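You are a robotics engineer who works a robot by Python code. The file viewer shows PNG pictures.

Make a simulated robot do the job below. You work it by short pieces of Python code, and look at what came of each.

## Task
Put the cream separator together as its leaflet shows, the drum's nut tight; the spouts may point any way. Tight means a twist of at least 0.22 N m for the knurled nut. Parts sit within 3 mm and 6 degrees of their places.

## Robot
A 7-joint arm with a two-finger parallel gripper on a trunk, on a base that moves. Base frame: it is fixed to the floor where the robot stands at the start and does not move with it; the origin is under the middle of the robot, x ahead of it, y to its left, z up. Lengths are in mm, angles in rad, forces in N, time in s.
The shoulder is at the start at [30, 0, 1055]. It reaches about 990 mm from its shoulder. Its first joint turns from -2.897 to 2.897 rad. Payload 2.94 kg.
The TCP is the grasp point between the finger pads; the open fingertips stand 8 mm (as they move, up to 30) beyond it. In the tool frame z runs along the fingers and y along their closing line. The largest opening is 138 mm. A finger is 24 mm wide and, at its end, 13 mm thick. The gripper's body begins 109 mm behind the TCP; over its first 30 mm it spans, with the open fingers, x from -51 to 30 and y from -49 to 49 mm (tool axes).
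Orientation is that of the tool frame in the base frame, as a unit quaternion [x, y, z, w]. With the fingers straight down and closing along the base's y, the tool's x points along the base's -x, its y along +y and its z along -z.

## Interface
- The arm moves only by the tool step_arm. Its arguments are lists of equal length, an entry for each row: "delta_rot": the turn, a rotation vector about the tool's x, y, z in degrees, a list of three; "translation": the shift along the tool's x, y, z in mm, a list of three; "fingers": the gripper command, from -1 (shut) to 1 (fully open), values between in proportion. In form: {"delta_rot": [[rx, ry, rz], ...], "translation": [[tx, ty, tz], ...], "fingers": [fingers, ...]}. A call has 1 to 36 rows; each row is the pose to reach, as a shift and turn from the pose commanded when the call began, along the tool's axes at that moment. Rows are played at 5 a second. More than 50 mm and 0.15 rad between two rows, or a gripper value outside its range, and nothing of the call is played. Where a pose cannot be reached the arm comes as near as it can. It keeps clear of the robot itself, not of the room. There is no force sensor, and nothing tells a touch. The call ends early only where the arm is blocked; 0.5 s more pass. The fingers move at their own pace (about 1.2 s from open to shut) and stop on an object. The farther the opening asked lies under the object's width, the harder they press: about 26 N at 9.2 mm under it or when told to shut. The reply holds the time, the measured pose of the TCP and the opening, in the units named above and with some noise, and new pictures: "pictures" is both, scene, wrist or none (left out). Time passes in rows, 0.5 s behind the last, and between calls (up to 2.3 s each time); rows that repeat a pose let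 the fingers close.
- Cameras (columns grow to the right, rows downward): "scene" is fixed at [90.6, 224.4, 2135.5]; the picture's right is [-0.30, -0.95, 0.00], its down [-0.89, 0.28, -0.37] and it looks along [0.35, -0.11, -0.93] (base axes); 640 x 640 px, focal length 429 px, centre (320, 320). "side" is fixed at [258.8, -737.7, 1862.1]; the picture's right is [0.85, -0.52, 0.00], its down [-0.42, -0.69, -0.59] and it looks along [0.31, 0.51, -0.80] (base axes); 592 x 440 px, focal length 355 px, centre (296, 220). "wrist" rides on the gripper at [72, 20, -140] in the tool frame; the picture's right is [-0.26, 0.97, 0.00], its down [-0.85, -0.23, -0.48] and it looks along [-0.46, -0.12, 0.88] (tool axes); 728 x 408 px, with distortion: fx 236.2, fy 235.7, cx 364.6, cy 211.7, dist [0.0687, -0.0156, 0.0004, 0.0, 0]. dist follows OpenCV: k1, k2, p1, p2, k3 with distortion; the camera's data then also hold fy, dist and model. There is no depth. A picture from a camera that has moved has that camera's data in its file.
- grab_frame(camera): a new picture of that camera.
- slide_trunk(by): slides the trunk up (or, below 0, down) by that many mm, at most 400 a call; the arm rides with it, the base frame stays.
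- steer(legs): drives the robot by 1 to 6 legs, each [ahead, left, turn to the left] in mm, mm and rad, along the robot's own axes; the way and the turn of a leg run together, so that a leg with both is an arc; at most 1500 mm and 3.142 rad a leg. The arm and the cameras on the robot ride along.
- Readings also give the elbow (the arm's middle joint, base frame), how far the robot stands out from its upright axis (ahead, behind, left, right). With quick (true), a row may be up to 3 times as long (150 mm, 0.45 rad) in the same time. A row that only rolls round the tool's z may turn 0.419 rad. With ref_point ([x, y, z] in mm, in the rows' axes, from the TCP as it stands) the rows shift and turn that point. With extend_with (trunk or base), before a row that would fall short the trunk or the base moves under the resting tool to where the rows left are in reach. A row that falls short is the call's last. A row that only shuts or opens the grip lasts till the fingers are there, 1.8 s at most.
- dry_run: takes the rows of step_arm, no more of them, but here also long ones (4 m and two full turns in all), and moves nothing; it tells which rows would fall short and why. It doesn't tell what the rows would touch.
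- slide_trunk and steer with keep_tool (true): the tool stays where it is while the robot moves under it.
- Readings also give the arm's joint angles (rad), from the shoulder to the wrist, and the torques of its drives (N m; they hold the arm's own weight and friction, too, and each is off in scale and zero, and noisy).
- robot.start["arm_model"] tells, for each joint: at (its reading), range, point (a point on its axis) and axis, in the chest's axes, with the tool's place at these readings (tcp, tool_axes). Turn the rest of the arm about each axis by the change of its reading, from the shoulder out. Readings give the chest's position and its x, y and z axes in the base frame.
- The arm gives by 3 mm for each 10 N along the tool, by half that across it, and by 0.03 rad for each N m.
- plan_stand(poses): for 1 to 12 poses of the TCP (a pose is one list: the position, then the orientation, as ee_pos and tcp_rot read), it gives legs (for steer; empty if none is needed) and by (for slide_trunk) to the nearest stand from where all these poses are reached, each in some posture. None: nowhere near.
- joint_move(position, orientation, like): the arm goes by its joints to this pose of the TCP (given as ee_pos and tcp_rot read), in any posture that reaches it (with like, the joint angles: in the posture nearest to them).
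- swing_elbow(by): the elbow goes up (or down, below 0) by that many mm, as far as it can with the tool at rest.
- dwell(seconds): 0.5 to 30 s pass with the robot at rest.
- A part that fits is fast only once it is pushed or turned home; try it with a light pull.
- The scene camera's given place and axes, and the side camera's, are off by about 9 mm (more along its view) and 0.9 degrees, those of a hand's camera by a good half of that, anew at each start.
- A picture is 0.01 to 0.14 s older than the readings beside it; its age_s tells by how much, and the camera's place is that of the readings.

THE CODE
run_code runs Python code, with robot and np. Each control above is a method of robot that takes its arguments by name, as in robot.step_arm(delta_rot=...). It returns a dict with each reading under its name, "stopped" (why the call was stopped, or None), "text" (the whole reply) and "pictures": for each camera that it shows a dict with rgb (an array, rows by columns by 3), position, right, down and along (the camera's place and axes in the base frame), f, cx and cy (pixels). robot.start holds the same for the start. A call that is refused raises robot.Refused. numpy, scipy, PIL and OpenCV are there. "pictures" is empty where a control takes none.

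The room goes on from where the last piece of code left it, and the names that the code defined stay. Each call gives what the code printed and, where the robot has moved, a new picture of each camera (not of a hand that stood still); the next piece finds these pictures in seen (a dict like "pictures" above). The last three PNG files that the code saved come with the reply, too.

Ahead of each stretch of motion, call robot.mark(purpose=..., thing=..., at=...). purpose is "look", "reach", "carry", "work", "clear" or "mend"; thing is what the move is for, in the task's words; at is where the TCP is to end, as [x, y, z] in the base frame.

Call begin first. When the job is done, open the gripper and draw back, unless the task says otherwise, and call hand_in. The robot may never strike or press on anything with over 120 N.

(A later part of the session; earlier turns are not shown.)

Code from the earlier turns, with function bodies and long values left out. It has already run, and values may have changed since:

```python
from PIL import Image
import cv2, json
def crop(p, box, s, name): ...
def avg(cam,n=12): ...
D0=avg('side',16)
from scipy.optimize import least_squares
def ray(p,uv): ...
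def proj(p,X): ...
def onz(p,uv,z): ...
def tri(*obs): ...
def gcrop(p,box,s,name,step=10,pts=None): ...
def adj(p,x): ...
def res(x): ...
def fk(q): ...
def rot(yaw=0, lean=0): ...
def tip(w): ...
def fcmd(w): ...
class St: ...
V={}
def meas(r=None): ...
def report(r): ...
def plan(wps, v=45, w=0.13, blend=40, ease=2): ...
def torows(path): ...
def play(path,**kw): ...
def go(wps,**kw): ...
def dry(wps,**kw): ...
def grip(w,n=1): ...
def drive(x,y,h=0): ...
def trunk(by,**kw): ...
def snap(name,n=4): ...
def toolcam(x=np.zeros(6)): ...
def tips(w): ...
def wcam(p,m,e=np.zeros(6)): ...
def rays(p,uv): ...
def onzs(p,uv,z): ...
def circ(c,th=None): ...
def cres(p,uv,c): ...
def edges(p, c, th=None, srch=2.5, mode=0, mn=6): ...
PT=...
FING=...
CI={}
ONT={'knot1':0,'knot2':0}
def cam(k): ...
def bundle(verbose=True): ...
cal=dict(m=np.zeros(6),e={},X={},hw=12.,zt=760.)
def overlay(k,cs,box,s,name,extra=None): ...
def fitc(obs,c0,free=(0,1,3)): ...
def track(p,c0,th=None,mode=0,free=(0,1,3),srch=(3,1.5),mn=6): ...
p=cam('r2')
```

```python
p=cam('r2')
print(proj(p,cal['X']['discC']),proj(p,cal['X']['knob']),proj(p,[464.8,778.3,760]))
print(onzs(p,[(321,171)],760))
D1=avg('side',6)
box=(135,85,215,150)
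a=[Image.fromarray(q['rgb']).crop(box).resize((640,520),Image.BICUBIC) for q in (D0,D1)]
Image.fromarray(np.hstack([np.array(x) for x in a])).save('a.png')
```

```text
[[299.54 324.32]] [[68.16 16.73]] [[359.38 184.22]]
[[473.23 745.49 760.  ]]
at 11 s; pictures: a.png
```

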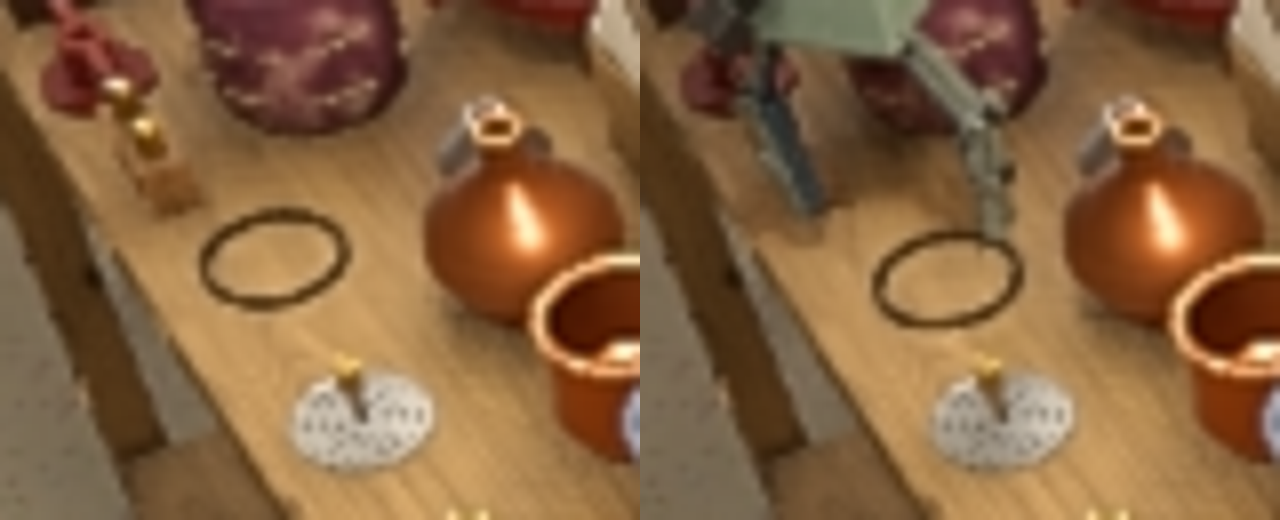

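```python
from scipy import ndimage as ndi
def blobs(k,c):
    p=cam(k); g=p['rgb'].astype(float).mean(2)
    m=np.zeros(g.shape,np.uint8); cv2.fillPoly(m,[proj(p,circ(c)).round().astype(np.int32)],1)
    bg=ndi.grey_closing(g,size=(9,9)); d=(bg-g)*m*(bg>235)
    lab,n=ndi.label(d>50); out=[]
    for i in range(1,n+1):
        mm=ndi.binary_dilation(lab==i); 
        if 3<=(lab==i).sum()<70: y,x=ndi.center_of_mass(d*mm); out.append((x,y))
    return np.array(out)
b1=blobs('r1',[459,610,761,41]); b2=blobs('r2',[459,610,761,41])
X1=onzs(cam('r1'),b1,761); X2=onzs(cam('r2'),b2,761)
Dm=np.linalg.norm(X1[:,None]-X2[None],axis=2); pr=[(Dm[:,j].argmin(),j) for j in range(len(b2)) if Dm[:,j].min()<4]
print(len(b1),len(b2),len(pr),np.mean([X2[j]-X1[i] for i,j in pr],0))
for n,(i,j) in enumerate(pr[::3]): PT['sv%d'%n]={'r1':b1[i],'r2':b2[j]}
gcrop(V['r2'],(250,100,470,345),4.5,'a.png')
p=cam('r2')
for r_,md in((45,1),(38.3,-1)):
    c,uv,e=track(p,[473.2,745.5,761,r_],mode=md); print(c,len(uv),e)
```

```text
40 29 26 [-0.01 -0.22  0.  ]
[472.67 745.89 761.    44.79] 52 0.7438655468348643
[472.27 745.26 761.    38.64] 39 0.6466260080379497
at 11 s; pictures: a.png
```

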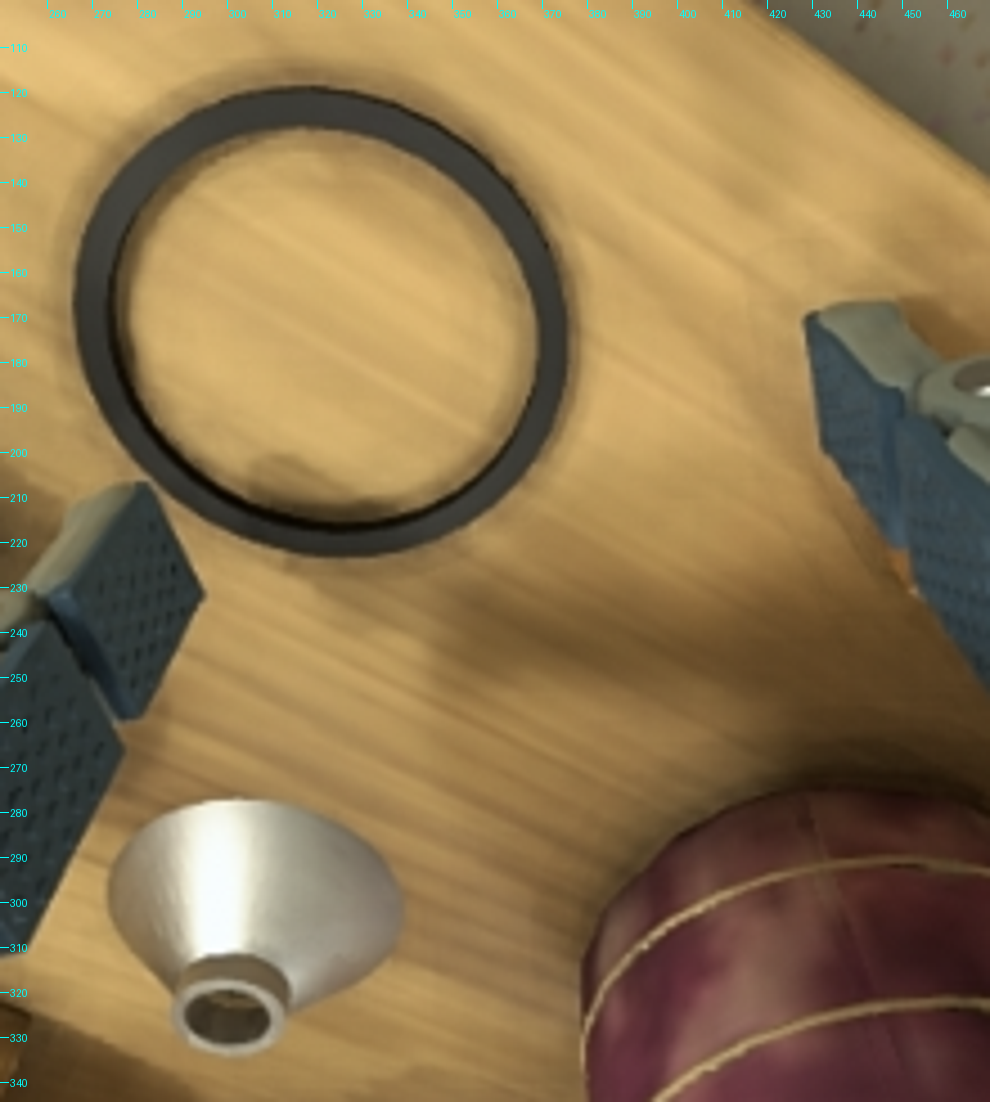

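```python
p=cam('r2')
for r_,md in((45,1),(38.3,-1)):
    c,uv,e=track(p,[473.2,745.5,761,r_],mode=md,srch=(5,4,2)); print(c,len(uv),e); print(cres(p,uv,c).round(1))
FING.append((107.6,[(282.0,206.4),(294.8,231.3),(428.2,169.3),(431.7,199.0)]))
PT['discC']['r2']=(300.2,324.6)
near=np.arange(110,310,5)
for nm,c0,md,th in (('dCbot',[617,808.4,758.5,36],0,near),('dCtop',[617,808.4,789.5,12.5],0,np.arange(-60,120,8)),('dChole',[617,808.4,789.5,9],1,None)):
    CI[nm]=dict(c=np.array(c0),obs={})
    for k in('r1','r2'):
        c,uv,e=track(cam(k),c0,th,md); print(nm,k,c,len(uv),e); CI[nm]['obs'][k]=uv
CI['dCbot']['ax']='dChole'; CI['dCtop']['ax']='dChole'
bundle()
overlay('r2',[CI[n]['c'] for n in CI],(260,265,350,345),10,'a.png')
```

```text
[477.09 748.84 761.    45.6 ] 72 0.3382118589571795
[-0.2 -0.2 -0.1 -0.2 -0.2 -0.5 -0.2 -0.1 -0.2  0.1 -0.2  0.2 -0.   0.2  0.1  0.2  0.2  0.2  0.2  0.1  0.4  0.3  0.6  0.5  0.6  0.7  0.6  0.3  0.3 -0.1 -0.1 -0.4 -0.3
 -0.5 -0.3 -0.4 -0.4 -0.5 -0.3 -0.5 -0.4 -0.3 -0.4 -0.2 -0.1 -0.1  0.1  0.5  0.5  0.8  0.7  0.6  0.5  0.4  0.3  0.2  0.3  0.2  0.1 -0.1  0.3 -0.2 -0.2 -0.2  0.  -0.1
 -0.2 -0.2  0.  -0.1 -0.2 -0.2]
[476.03 748.76 761.    38.28] 63 0.27375522419802784
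[ 0.2 -0.1  0.1  0.3  0.2 -0.   0.1  0.2  0.1  0.1  0.1  0.2  0.   0.1  0.   0.1 -0.  -0.  -0.  -0.1 -0.1 -0.1 -0.4 -0.7 -0.4 -0.4 -0.5 -0.6 -0.6 -0.1 -0.2  0.1 -0.
  0.1  0.1  0.2  0.3  0.1  0.3  0.2  0.4  0.2  0.4  0.5  0.4  0.  -0.5 -0.3 -0.3 -0.3 -0.5 -0.2 -0.4 -0.1  0.2 -0.1 -0.1 -0.1  0.1  0.2 -0.1  0.1  0.1]
dCbot r1 [619.43 809.32 758.5   37.13] 39 0.2311707065475759
dCbot r2 [619.94 810.56 758.5   37.39] 40 0.25029039425092897
dCtop r1 [618.43 808.9  789.5    9.52] 23 0.06468966999618488
dCtop r2 [618.66 809.92 789.5    9.61] 23 0.10611134204069593
dChole r1 [618.72 809.03 789.5    9.35] 72 0.08480465589453079
dChole r2 [618.69 809.98 789.5    9.58] 72 0.12268452485491957
cost 24.59691122498436 mount [2.12 5.06 2.97] [-0.17 -0.44 -0.13] sd [0.65 0.52 0.51] [0.15 0.23 0.11] hw 11.754704538945854 zt 760.545577268175 3.0545557428579335
 view D [ 1.35 -6.29  6.86] [-0.82 -0.09  0.44]
 view S [ 0.98 -9.41 -3.57] [-0.09  0.62 -0.27]
 view d1 [0.23 0.41 0.35] [ 0.03 -0.05  0.02]
 view r1 [-0.26  0.15 -0.07] [ 0.01  0.   -0.01]
 view r2 [ 0.23 -0.3   0.  ] [-0.01 -0.   -0.02]
 view start [-0.21 -0.14 -0.31] [-0.04  0.03  0.02]
  spindle [ 829.26 -564.85  972.99] [3.43 2.02 3.64]
  bowlhole [ 657.64 -550.43  771.92] [2.91 2.04 3.96]
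  hood [ 498.37 -466.31  835.01] [1.98 1.58 2.22]
  float [ 503.06 -557.08  782.59] [2.4  1.94 3.15]
  discA [ 490.7  -274.73  786.56] [2.09 1.31 3.  ]
  cup [ 504.75 -361.76  813.91] [2.21 1.37 2.94]
  discB [484.83 126.89 789.82] [1.43 1.38 2.26]
  red [507.83 253.53 795.98] [1.48 1.83 2.46]
  nut [647.69 114.46 772.79] [2.08 1.53 3.03]
  ring [461.96 777.97 760.04] [1.36 1.05 4.05]
  discC [616.79 808.95 790.29] [2.12 1.03 2.04]
  gauge [598.95 190.61 807.98] [1.64 1.52 2.48]
  screw [733.71  36.05 777.39] [3.45 1.6  4.53]
  st1 [436.88 -32.76 763.23] [1.62 1.29 2.26]
  st2 [434.75  11.2  763.68] [1.59 1.33 2.3 ]
  knot1 [ 593.9  -103.85  760.55] [2.16 1.67 3.06]
  knot2 [689.21 133.08 760.55] [2.15 1.6  3.05]
  knob [459.25 611.21 800.71] [0.87 1.1  1.98]
  sv0 [450.24 602.32 764.86] [1.1  1.91 3.14]
  sv1 [432.8  630.14 765.18] [0.96 1.76 3.51]
  sv2 [441.08 625.55 764.65] [1.04 1.79 3.45]
  sv3 [448.7  632.61 765.48] [1.15 1.76 3.57]
  sv4 [485.6  594.94 765.52] [1.46 1.95 3.04]
  sv5 [481.46 608.33 765.43] [1.46 1.87 3.16]
  sv6 [468.24 633.25 765.24] [1.4  1.75 3.54]
  sv7 [468.02 642.86 764.89] [1.46 1.7  3.74]
  sv8 [489.14 623.34 765.17] [1.61 1.77 3.31]
  dCbot [617.8  809.54 761.01  36.91] [2.14 1.   2.31 0.37]
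  dCtop [617.81 809.49 790.8    9.48] [2.14 0.99 2.07 0.21]
  dChole [617.81 809.5  790.83   9.46] [2.14 0.99 2.05 0.14]
{'f137': [0.2, -1.0, -0.2, -0.8, -0.8, -0.3, -0.2, -0.9], 'f107': [-0.2, 0.4, -0.1, 1.3, 0.4, 0.6, 1.2, 1.0]}
at 11 s; pictures: a.png
```

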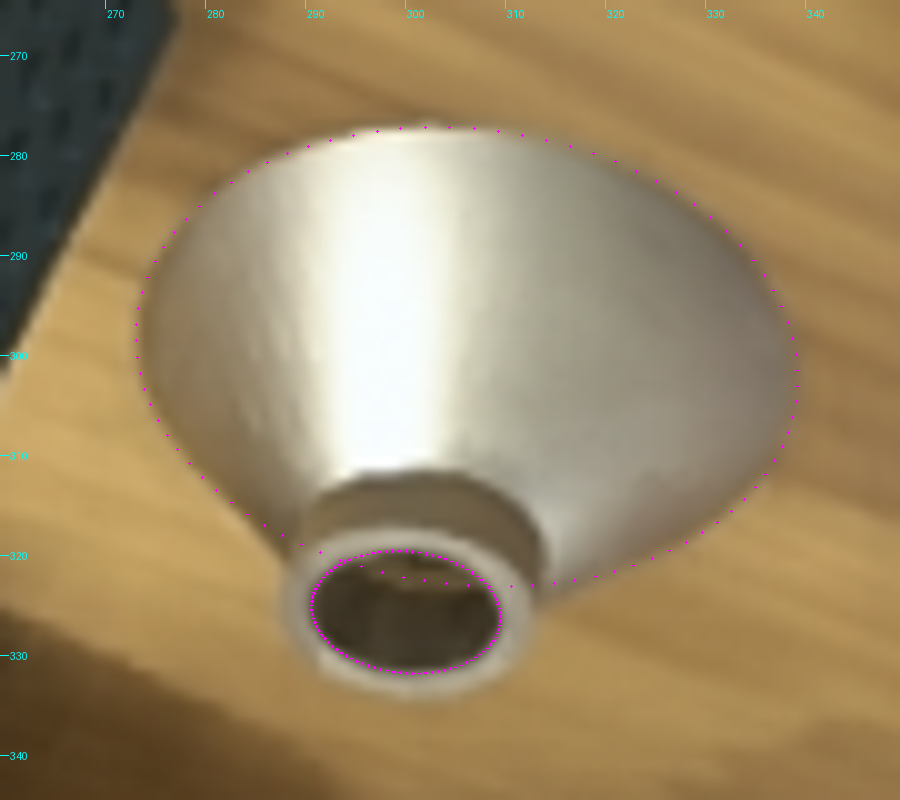

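```python
def mktip(L):
    a=69-L*np.sqrt(1-(1-22/L)**2)
    return lambda w: 30-L*(1-np.sqrt(1-((w/2-a)/L)**2))
for L in (100,85,75,60):
    tip=mktip(L); 
    def f(m): 
        return np.concatenate([(proj(toolcam(m),tips(w)*[11.75/12,1,1])-uv).ravel() for w,uv in FING]+[(m[3:]-cal['m'][3:])/.002])
    s=least_squares(f,cal['m'],x_scale='jac'); print(L,s.cost,s.x[:3],[round(tip(w),1) for w in (100,90,76,50,25,5)])
tip=mktip(75)
p=cam('r2'); c1=track(p,[477,748.8,763,45],mode=1,srch=(3,2))[0]; c2=track(p,[476,748.8,763,38],mode=-1,srch=(3,2))[0]; print(c1,c2)
cr=(c1[:2]+c2[:2])/2-np.array([.7,0])
robot.mark(purpose='reach',thing='rubber ring of the cream separator',at=[cr[0],cr[1],783])
go([((cr[0],cr[1],800),rot(20),103),((cr[0],cr[1],783),None,102)],v=[20,9],blend=8)
snap('r3'); crop(V['r3'],(200,80,560,330),3.5,'a.png')
```

```text
100 4.877740086630994 [2.13 5.05 3.68] [np.float64(20.0), np.float64(22.3), np.float64(24.9), np.float64(28.3), np.float64(29.8), np.float64(29.9)]
85 2.6545968959799473 [2.15 5.06 4.06] [np.float64(21.0), np.float64(23.3), np.float64(25.9), np.float64(29.0), np.float64(30.0), np.float64(29.5)]
75 1.5855587891905567 [2.18 5.07 4.38] [np.float64(21.8), np.float64(24.1), np.float64(26.7), np.float64(29.5), np.float64(29.9), np.float64(28.8)]
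60 1.6263676468631438 [2.22 5.09 5.03] [np.float64(23.4), np.float64(25.6), np.float64(28.0), np.float64(30.0), np.float64(29.1), np.float64(26.5)]
[476.71 748.64 763.    45.2 ] [475.64 748.54 763.    37.96]
t 12.8 stop None pos [477.9 749.  783.4] dev [2.42 0.41 0.4 ] rotdev(deg,base) [ 0.02 -0.11 -0.19] grip 102.9
   q [-0.78, 0.806, 0.017, 1.555, -0.019, 0.778, 0.459] tau [0.48, -18.66, -0.04, -6.75, 0.0, -0.09, -0.04] base [56.6, 352.8, -0.0] chest [57.7, 354.2, 1055.2] out [473.0, 283.0, 467.0, 283.0]
at 13 s; pictures: scene, wrist, side, a.png
```

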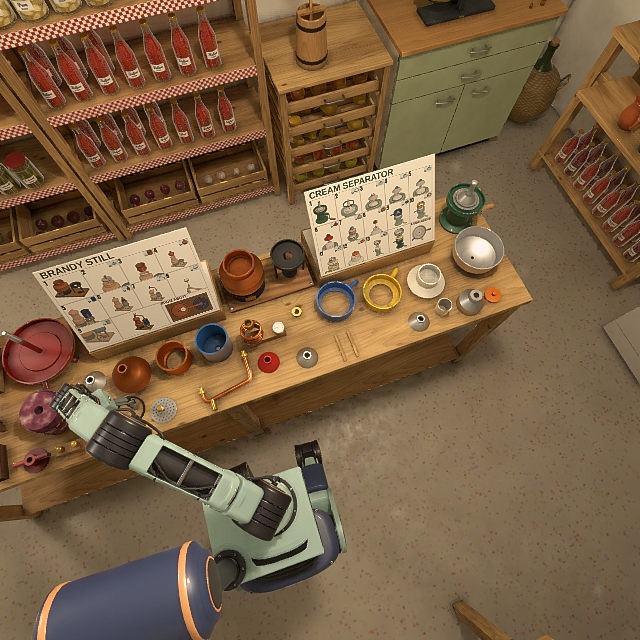

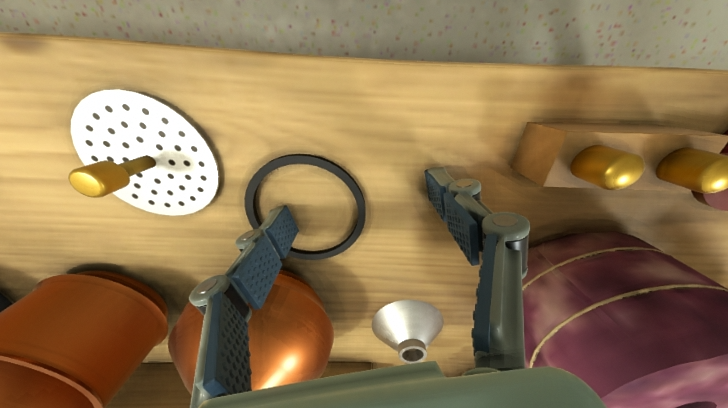

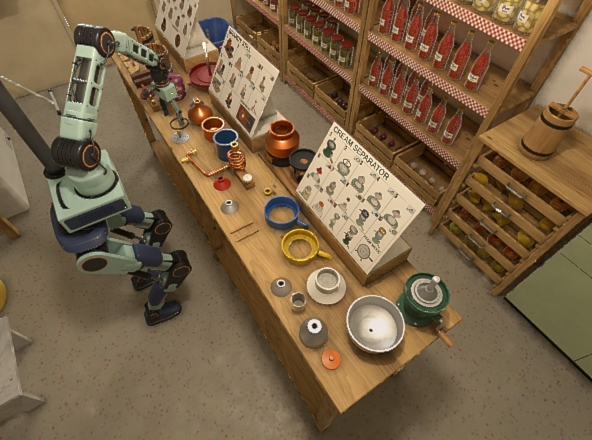

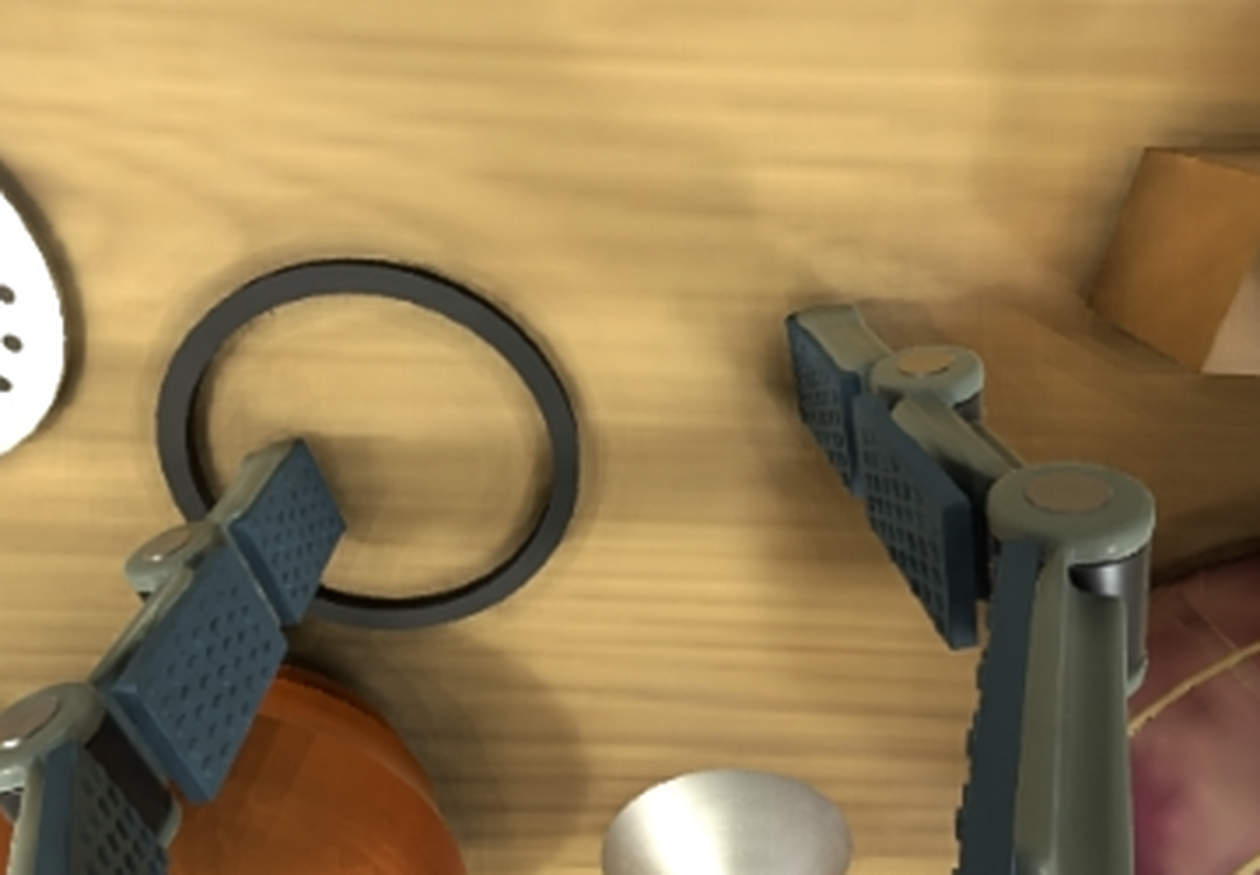

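```python
p=cam('r3'); X=onzs(p,[(305,205)],763)[0]; print(X)
c1,uv,e=track(p,[X[0],X[1],763,45],mode=1,srch=(6,4,2)); c2=track(p,[c1[0],c1[1],763,38],mode=-1,srch=(3,2))[0]; print(c1,c2,e)
q=avg('wrist',2); print(np.abs(q['rgb'].astype(int)-V['r3']['rgb']).max(), q['age_s'], seen['wrist']['age_s'], np.abs(seen['wrist']['rgb'].astype(int)-V['r3']['rgb']).max())
print(p['T'],p['T']+p['RT']@np.array([0,-51.5,21]))
D2=avg('side',6)
box=(145,95,225,160)
a=[Image.fromarray(q['rgb']).crop(box).resize((480,390),Image.BICUBIC) for q in (D0,D1,D2)]
Image.fromarray(np.hstack([np.array(x) for x in a])).save('a.png')
```

```text
[484.48 709.87 763.  ]
[490.97 710.9  763.    44.95] [489.84 711.22 763.    37.28] 0.6176194642298761
17 0.09 0.09 7
[478.77 748.22 782.99] [496.36 699.83 761.98]
at 13 s; pictures: a.png
```

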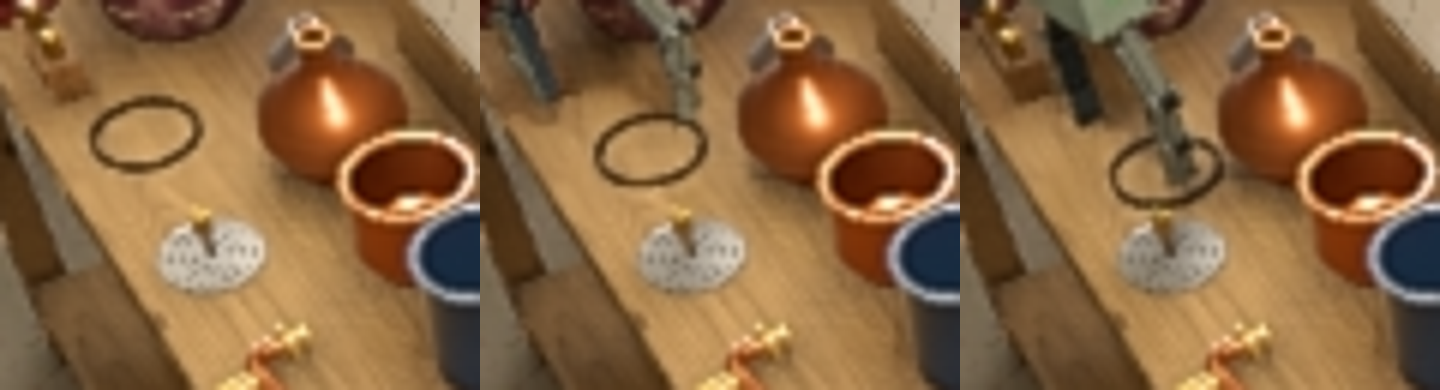

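```python
tc=toolcam(cal['m'])
def onx(uv,x):
    d=rays(tc,uv); o=tc['position']; return o+d*((x-o[0])/d[:,0])[:,None]
print(onx([(463.2,182.4),(480.5,186),(504.6,219.5),(529.5,226),(444.5,167)],13.5))
FING.append((102.9,[(285.9,205.2),(298.5,229.5),(424.2,169.8),(427.8,198.5)]))
# helmet: neck top and belly
PT['neck']={'r2':(45.8,354.0),'S':(121.5,368.0),'D':(196.3,100.3)}
Xn=tri(*[(cam(k),uv) for k,uv in PT.pop('neck').items()]); print(Xn)
h=Xn[0]
cs=[[h[0],h[1],z,r] for z,r in ((762,40),(800,60),(815,56))]
overlay('r2',cs,(0,160,290,400),3.5,'a.png'); overlay('r1',cs,(200,170,340,290),6,'b.png'); overlay('D',cs,(175,90,225,135),14,'c.png')
```

```text
[[ 13.5   64.38 -16.53]
 [ 13.5   69.73 -25.03]
 [ 13.5   65.59 -56.32]
 [ 13.5   70.56 -63.08]
 [ 13.5   62.68  11.27]]
(array([590.03, 676.45, 871.79]), array([1.4 , 0.43, 1.34]))
at 13 s; pictures: a.png, b.png, c.png
```

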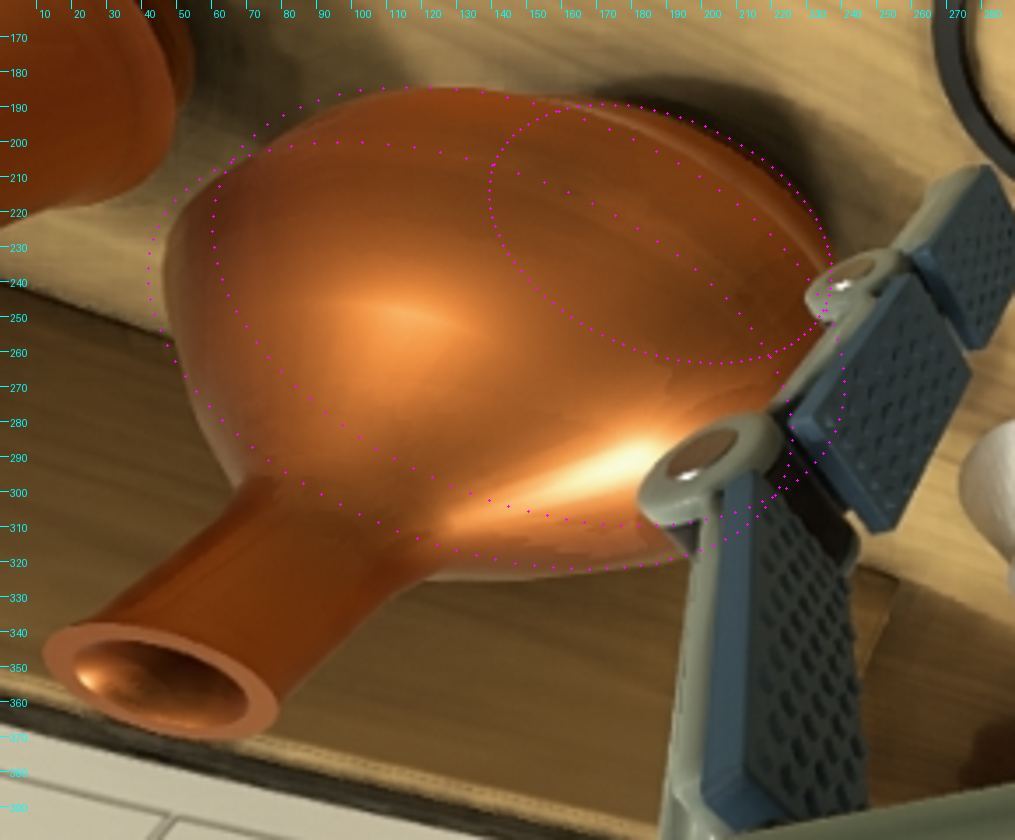

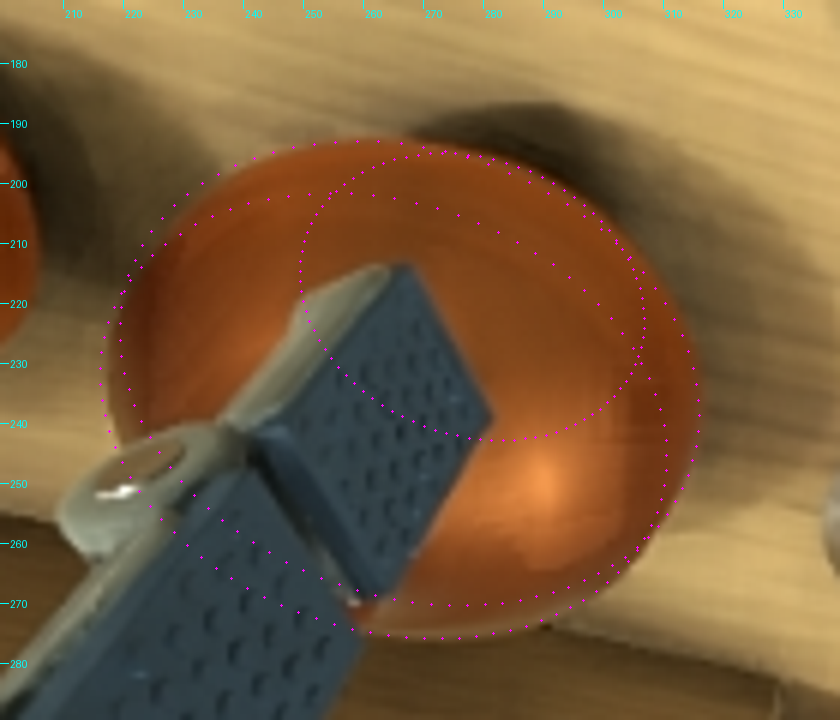

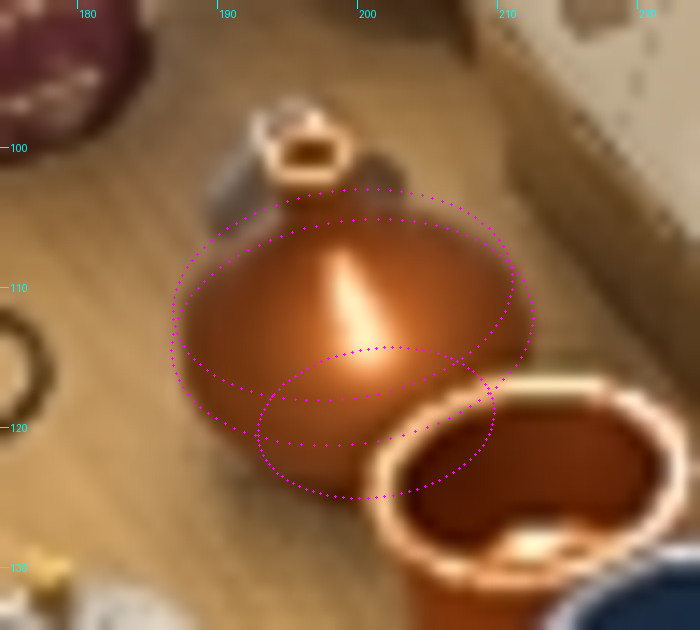

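```python
tip=mktip(68)
print(track(cam('r3'),[459,611,765,49],mode=-1,srch=(6,3))[0])
robot.mark(purpose='mend',thing='rubber ring, which has slid away',at=[489,711,798])
go([((475.5,748.6,803),None,None),((488.5,711.5,803),rot(21),None),((488.5,711.5,797),None,None)],v=18,blend=8,ease=1)
snap('r4'); crop(V['r4'],(200,80,560,330),3.5,'a.png')
p=cam('r4')
c1,uv,e=track(p,[490.5,711,763,45],mode=1,srch=(6,4,2)); c2=track(p,[c1[0],c1[1],763,38],mode=-1,srch=(3,2))[0]; print(c1,c2,e,p['T'])
```

```text
[475.87 603.85 765.    34.88]
t 14.1 stop None pos [488.  712.4 795.9] dev [-0.5  0.9 -1.1] rotdev(deg,base) [ 0.15 -0.2  -0.38] grip 102.9
   q [-0.712, 0.74, 0.023, 1.632, -0.021, 0.766, 0.384] tau [-0.3, -17.85, -0.3, -6.72, -0.01, 0.08, 0.03] base [56.6, 352.8, -0.0] chest [57.7, 354.2, 1055.2] out [484.0, 283.0, 430.0, 283.0]
[490.26 711.28 763.    44.65] [489.09 711.2  763.    37.36] 0.406968271112224 [489.12 712.09 796.72]
at 14 s; pictures: scene, wrist, side, a.png
```

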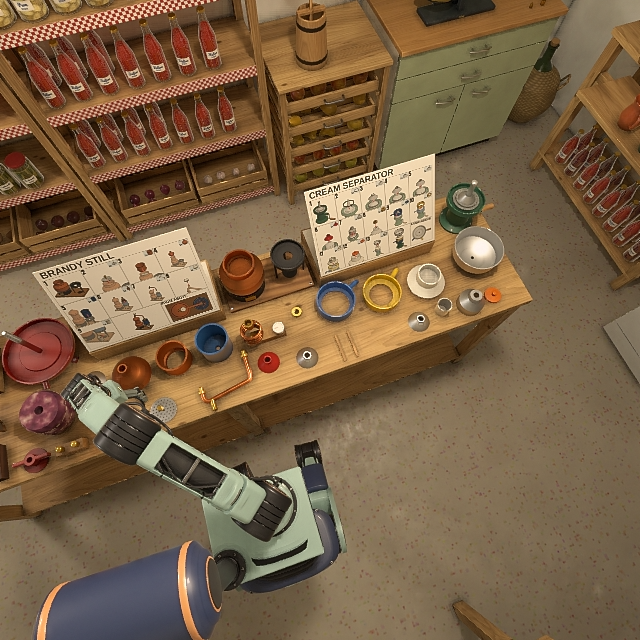

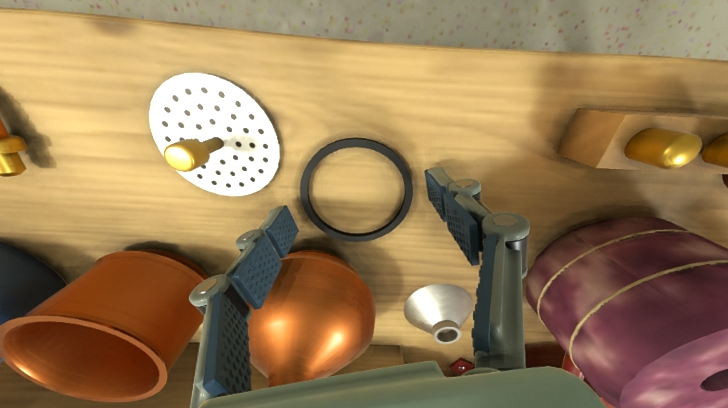

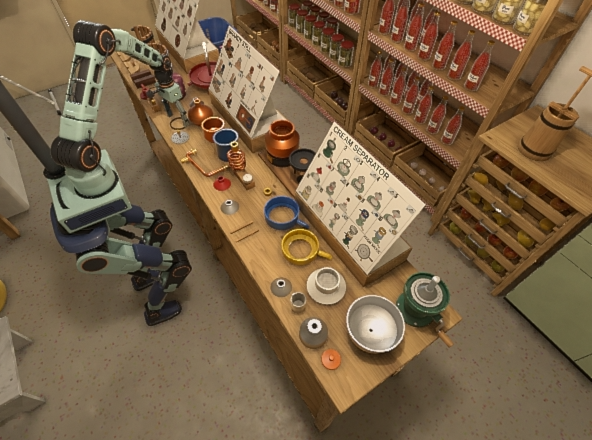

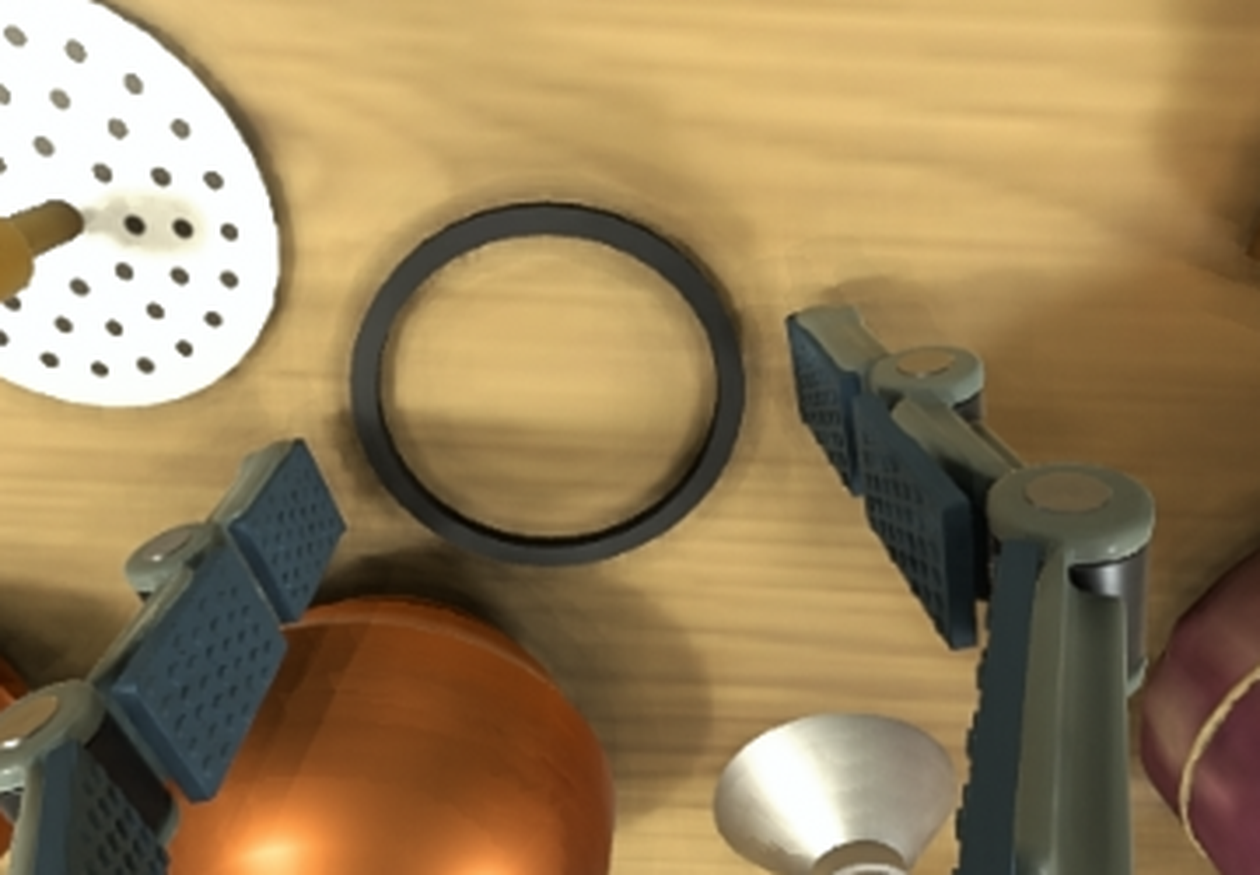

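```python
def blobs(k,c,sz=13):
    p=cam(k); g=p['rgb'].astype(float).mean(2)
    m=np.zeros(g.shape,np.uint8); cv2.fillPoly(m,[proj(p,circ(c)).round().astype(np.int32)],1)
    bg=ndi.grey_closing(g,size=(sz,sz)); d=(bg-g)*m*(bg>235)
    lab,n=ndi.label(d>50); out=[]
    for i in range(1,n+1):
        mm=ndi.binary_dilation(lab==i); 
        if 3<=(lab==i).sum()<70: y,x=ndi.center_of_mass(d*mm); out.append((x,y))
    return np.array(out)
for k in('r3','r4'):
    b=blobs(k,[459,611,765,43])
    for n in PT:
        if n.startswith('sv'):
            d=np.linalg.norm(b-proj(cam(k),cal['X'][n]),axis=1)
            if d.min()<5.5: PT[n][k]=b[d.argmin()]
            print(k,n,(b[d.argmin()]-proj(cam(k),cal['X'][n])[0]).round(1),end='; ')
    for nm,md,th in (('dCbot',0,np.arange(110,290,5)),('dChole',1,None)):
        c,uv,e=track(cam(k),CI[nm]['c'],th,md,srch=(4,2)); print(nm,k,c,len(uv),e); CI[nm]['obs'][k]=uv
del CI['dCtop']; ONT['dCbot']=0.5
bundle(False)
print(np.mean([cal['X'][n] for n in PT if n.startswith('sv')],0))
for k in('r1','r2','r3','r4'): print(k,cam(k)['T'],V[k]['cmd'][0],cal['e'][k][:3])
```

```text
r3 sv0 [1.8 0.6]; r3 sv1 [1.9 1.1]; r3 sv2 [1.7 0.9]; r3 sv3 [1.8 0.7]; r3 sv4 [2.2 0.1]; r3 sv5 [1.9 0.1]; r3 sv6 [1.5 0.3]; r3 sv7 [1.2 0.3]; r3 sv8 [ 1.6 -0.1]; dCbot r3 [615.34 808.69 761.01  36.33] 36 0.4320790202250124
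dChole r3 [615.23 808.61 790.83   9.41] 72 0.10947297576167664
r4 sv0 [ 2.3 -0.5]; r4 sv1 [2.  0.1]; r4 sv2 [ 2.2 -0.2]; r4 sv3 [ 1.8 -0.2]; r4 sv4 [ 2.2 -0.9]; r4 sv5 [ 2.  -0.9]; r4 sv6 [ 1.6 -0.7]; r4 sv7 [ 1.5 -0.7]; r4 sv8 [ 1.7 -0.9]; dCbot r4 [614.67 808.14 761.01  36.34] 34 0.28247510331115544
dChole r4 [614.16 807.84 790.83   9.39] 72 0.0910303718325158
cost 33.2975196639848 mount [2.11 4.94 4.4 ] [-0.23 -0.4  -0.13] sd [0.52 0.44 0.43] [0.12 0.17 0.1 ] hw 11.671848811116895 zt 755.8904815057684 1.4698028769302571
  dCbot [619.87 810.36 756.32  37.24] [1.43 0.67 1.43 0.26]
  dChole [619.89 810.32 786.55   9.6 ] [1.42 0.67 1.29 0.09]
{'f102': [-0.0, -0.5, -0.2, 0.6, -0.0, -0.1, 0.9, 0.7]}
[463.16 621.12 761.97]
r1 [458.32 755.01 920.07] [455. 755. 920.] [-0.03  0.23 -0.41]
r2 [466.63 777.86 811.61] [464. 778. 812.] [ 0.38 -0.2  -0.99]
r3 [478.27 748.47 783.41] [475.48 748.59 783.  ] [-0.5   0.25  0.42]
r4 [489.25 711.78 797.89] [488.5 711.5 797. ] [ 0.13 -0.31  1.17]
at 14 s; pictures: none, as the robot has not moved
```

```python
robot.mark(purpose='reach',thing='rubber ring of the cream separator',at=[490,711,780.5])
path=plan([((489.7,711,780),None,None)],v=7,ease=1)
path+=[(path[-1][0],path[-1][1],82.)]*2
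play(path)
snap('r5'); crop(V['r5'],(230,100,520,300),4.5,'a.png')
```

```text
t 15.9 stop None pos [491.4 711.8 784.3] dev [1.7 0.8 4.3] rotdev(deg,base) [ 0.06 -0.34 -0.27] grip 88.4
   q [-0.709, 0.771, 0.021, 1.621, -0.024, 0.745, 0.38] tau [0.2, -12.8, -0.26, -3.74, 0.05, -0.51, 0.0] base [56.6, 352.8, -0.0] chest [59.1, 353.2, 1055.1] out [487.0, 283.0, 422.0, 283.0]
at 16 s; pictures: scene, wrist, side, a.png
```

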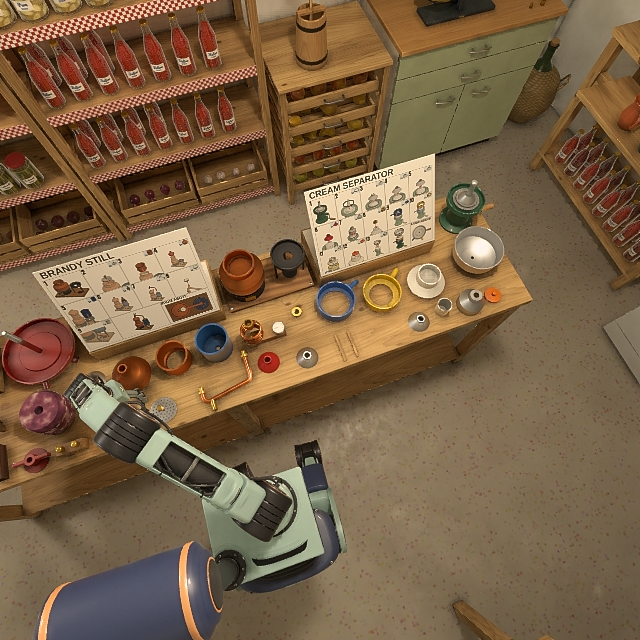

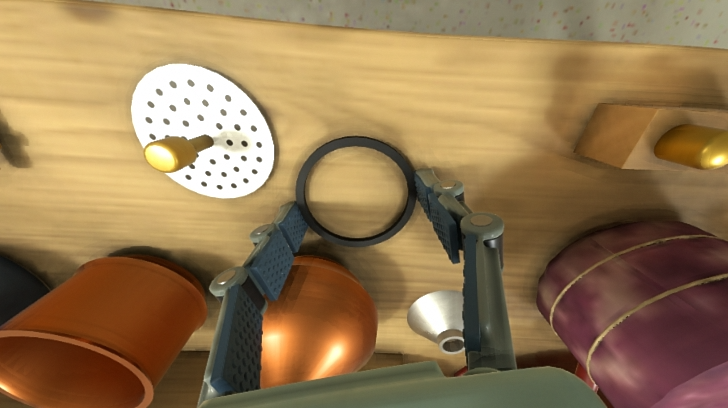

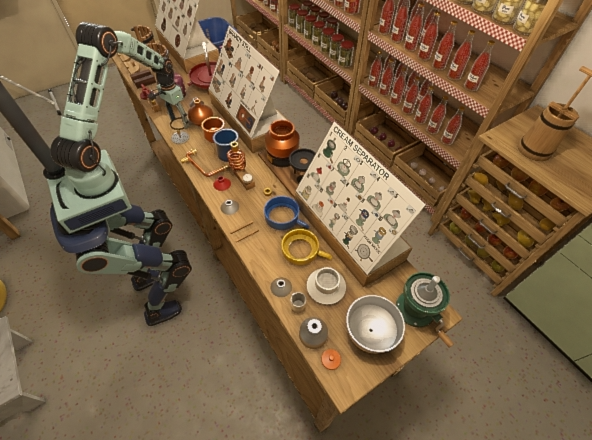

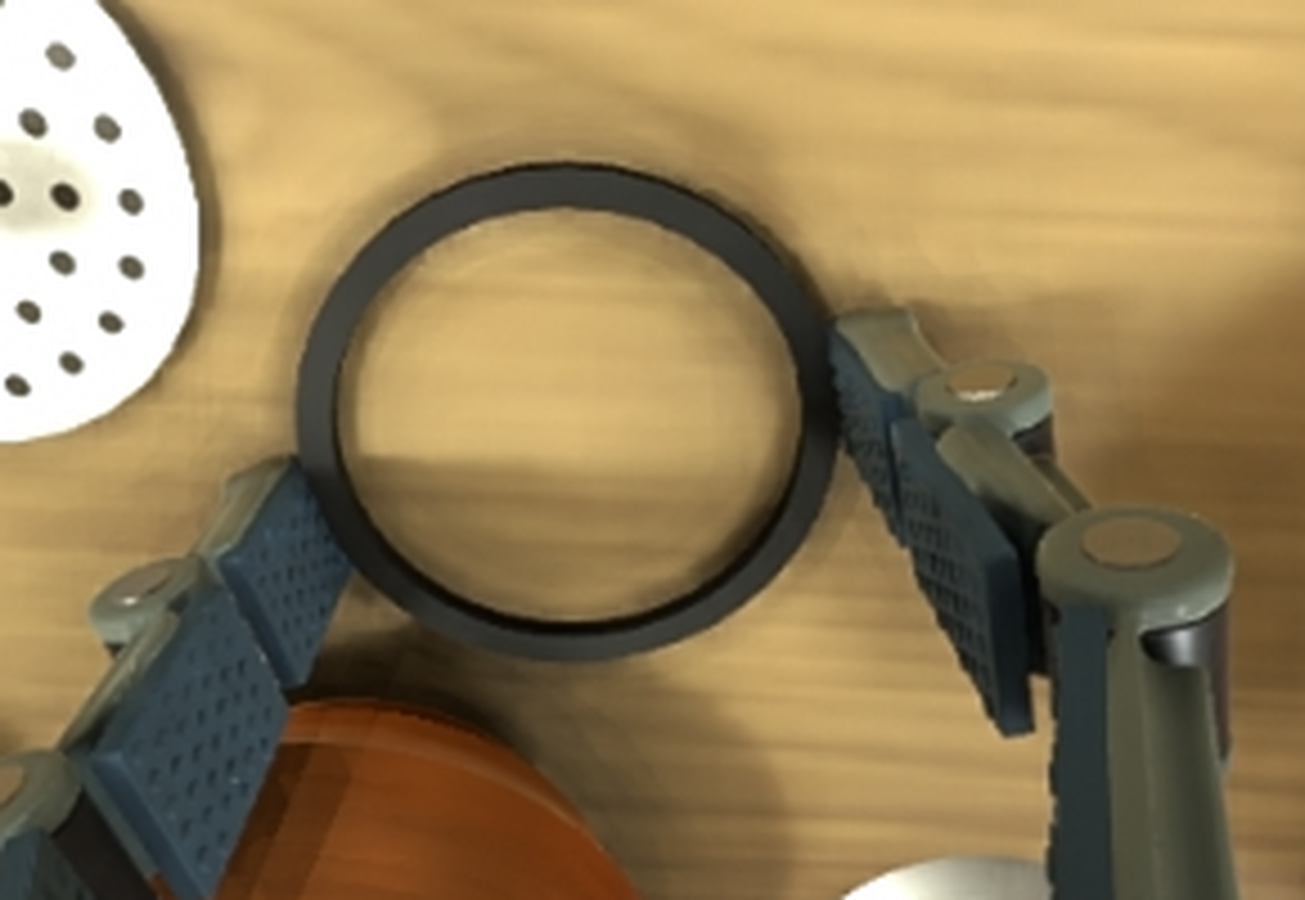

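```python
for nm,s_,d_ in (('TR',(434.6,153.5),(424.5,204.5)),('BR',(434,239.7),(367,274)),('TL',(303.5,191.3),(333.8,121)),('BL',(320.5,276.3),(295.3,190))):
    print(nm,tri((cam('S'),s_),(cam('D'),d_)))
robot.mark(purpose='carry',thing='rubber ring to the drum base',at=[829,-565,925])
go([((489.7,711,812),None,None)],v=12,ease=1)
snap('r6'); crop(V['r6'],(230,100,520,300),4.5,'a.png')
tc=toolcam(cal['m'])
def held(k): 
    q=toolcam(cal['m']); q['rgb']=V[k]['rgb']; return q
for k in('r5','r6'):
    for z in (21,23):
        print(k,track(held(k),[0,0,z,44.5],mode=1,srch=(5,3,2))[::2],track(held(k),[0,0,z,37.5],mode=-1,srch=(5,3,2))[::2])
```

```text
TR (array([ 880.56, -408.79, 1101.75]), array([0.29, 0.29]))
BR (array([ 732.46, -414.17,  841.02]), array([1.32, 1.32]))
TL (array([ 866.6 ,   11.23, 1101.55]), array([0.69, 0.69]))
BL (array([715.44,   6.46, 842.32]), array([0.38, 0.38]))
t 17.1 stop None pos [491.5 711.4 810.6] dev [ 1.8  0.4 -1.4] rotdev(deg,base) [ 0.04 -0.23 -0.27] grip 88.4
   q [-0.707, 0.719, 0.023, 1.623, -0.023, 0.796, 0.38] tau [-0.34, -17.89, -0.09, -6.33, 0.05, -0.07, 0.05] base [56.6, 352.8, -0.0] chest [58.3, 353.6, 1056.3] out [487.0, 283.0, 421.0, 283.0]
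r5 (array([ 3.64,  0.28, 21.  , 44.04]), np.float64(0.35258364951362364)) (array([ 4.82,  0.62, 21.  , 36.83]), np.float64(0.4157417248404169))
r5 (array([ 2.74, -0.02, 23.  , 44.61]), np.float64(0.3556011095258667)) (array([ 3.93,  0.32, 23.  , 37.3 ]), np.float64(0.4093280211928231))
r6 (array([ 3.64,  0.28, 21.  , 43.93]), np.float64(0.44388949747695416)) (array([ 4.92,  0.59, 21.  , 36.9 ]), np.float64(0.45795813883304315))
r6 (array([ 2.74, -0.02, 23.  , 44.49]), np.float64(0.44669952530085294)) (array([ 4.05,  0.29, 23.  , 37.38]), np.float64(0.45796053625309446))
at 17 s; pictures: scene, wrist, side, a.png
```

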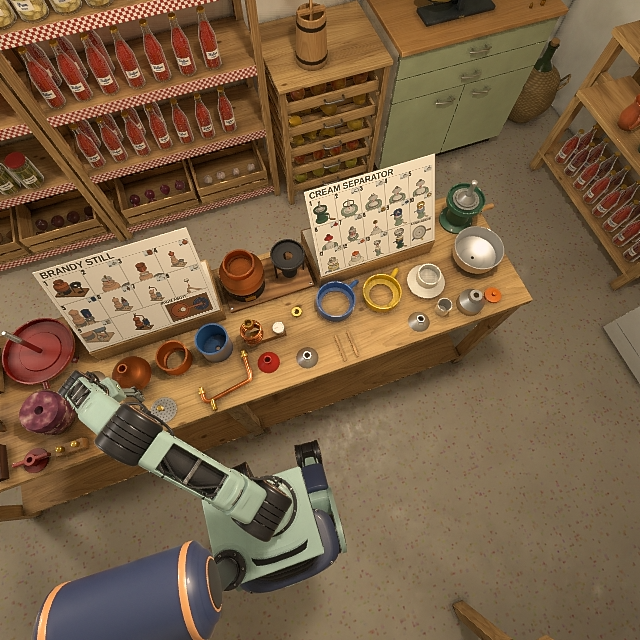

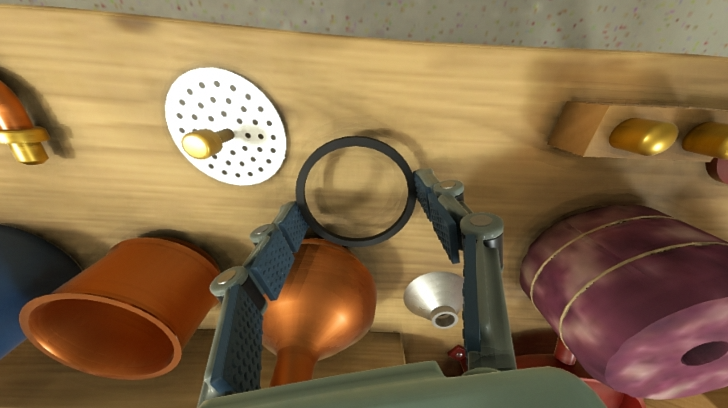

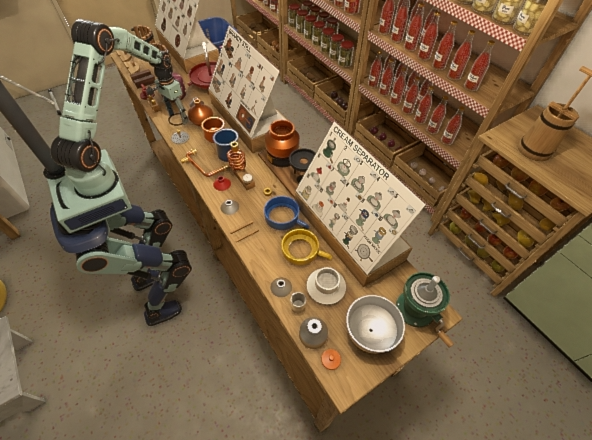

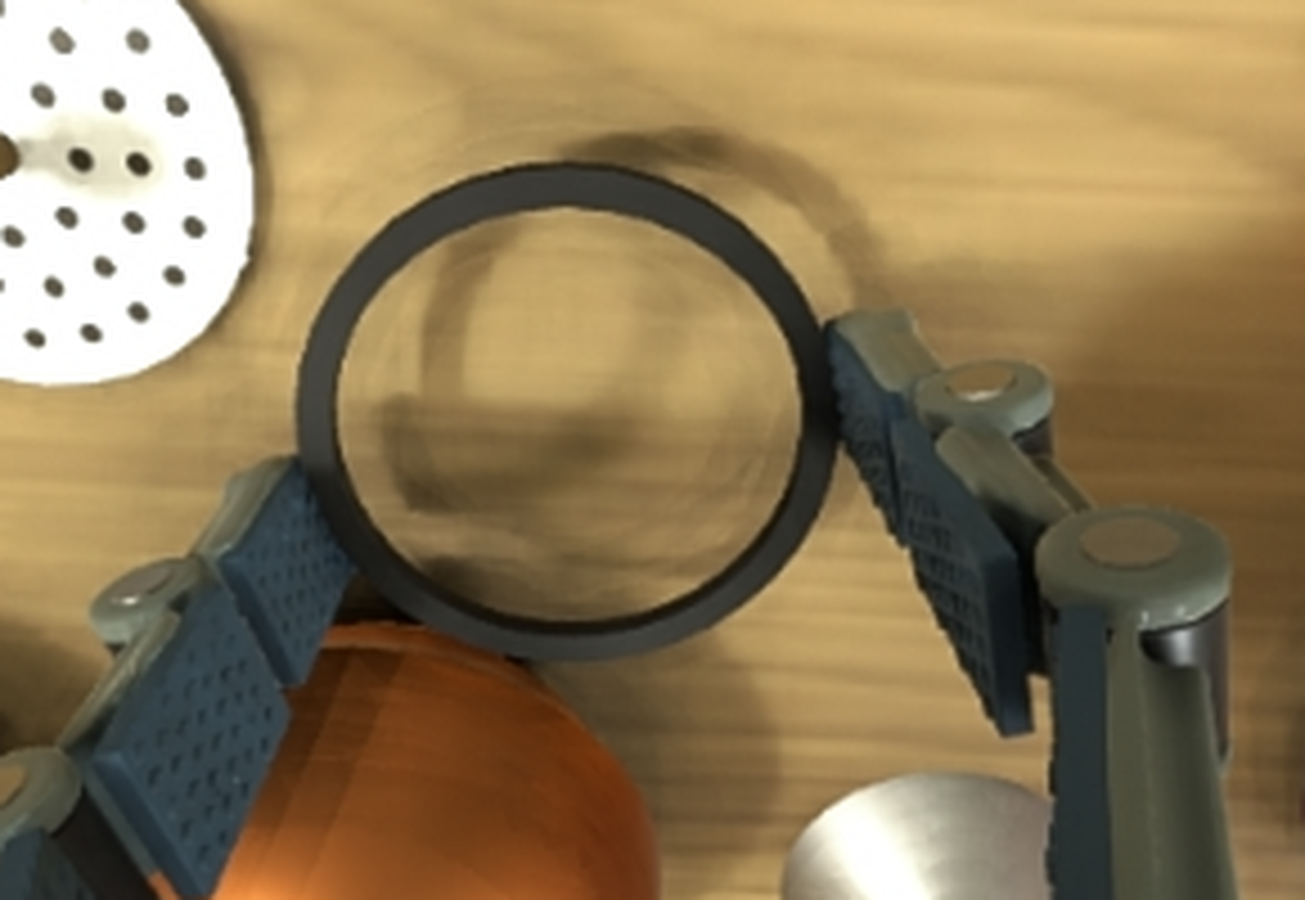

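```python
robot.mark(purpose='carry',thing='rubber ring to the drum base',at=[829,-565,925])
go([((490,712,880),rot(15,5),None),((500,715,935),rot(0,25),None)],v=35,blend=30)
trunk(130)
drive(133,-555)
snap('l1'); 
Image.fromarray(V['l1']['rgb']).rotate(180).crop((150,0,580,330)).resize((1290,990),Image.LANCZOS).save('a.png')
```

```text
t 19.1 stop None pos [501.2 713.9 935.7] dev [ 1.2 -1.1  0.7] rotdev(deg,base) [ 0.05 -0.07 -0.22] grip 88.4
   q [-1.122, 0.421, -0.302, 1.838, -0.347, 0.641, 1.119] tau [-0.17, -14.08, -1.84, -7.48, -0.44, -0.29, -0.01] base [56.6, 352.8, -0.0] chest [58.3, 353.6, 1056.3] out [466.0, 283.0, 428.0, 283.0]
t 21.2 stop None pos [ 502.5  715.  1063.7] dev [0. 0. 0.] rotdev(deg,base) [0. 0. 0.] grip 88.4
   q [-1.136, 0.421, -0.321, 1.833, -0.332, 0.644, 1.105] tau [0.11, -14.88, -1.59, -7.92, -0.25, -0.29, -0.06] base [56.6, 352.8, -0.0] chest [58.0, 353.6, 1181.4] out [466.0, 283.0, 428.0, 283.0]
t 29.4 stop None pos [ 581.4 -196.3 1063.4] dev [0. 0. 0.] rotdev(deg,base) [0. 0. 0.] grip 88.4
   q [-1.136, 0.419, -0.321, 1.834, -0.332, 0.644, 1.103] tau [0.61, -14.63, -1.48, -7.38, -0.23, -0.46, -0.04] base [137.5, -564.7, 0.007] chest [138.5, -561.1, 1181.8] out [466.0, 283.0, 427.0, 283.0]
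at 29 s; pictures: scene, wrist, side, a.png
```

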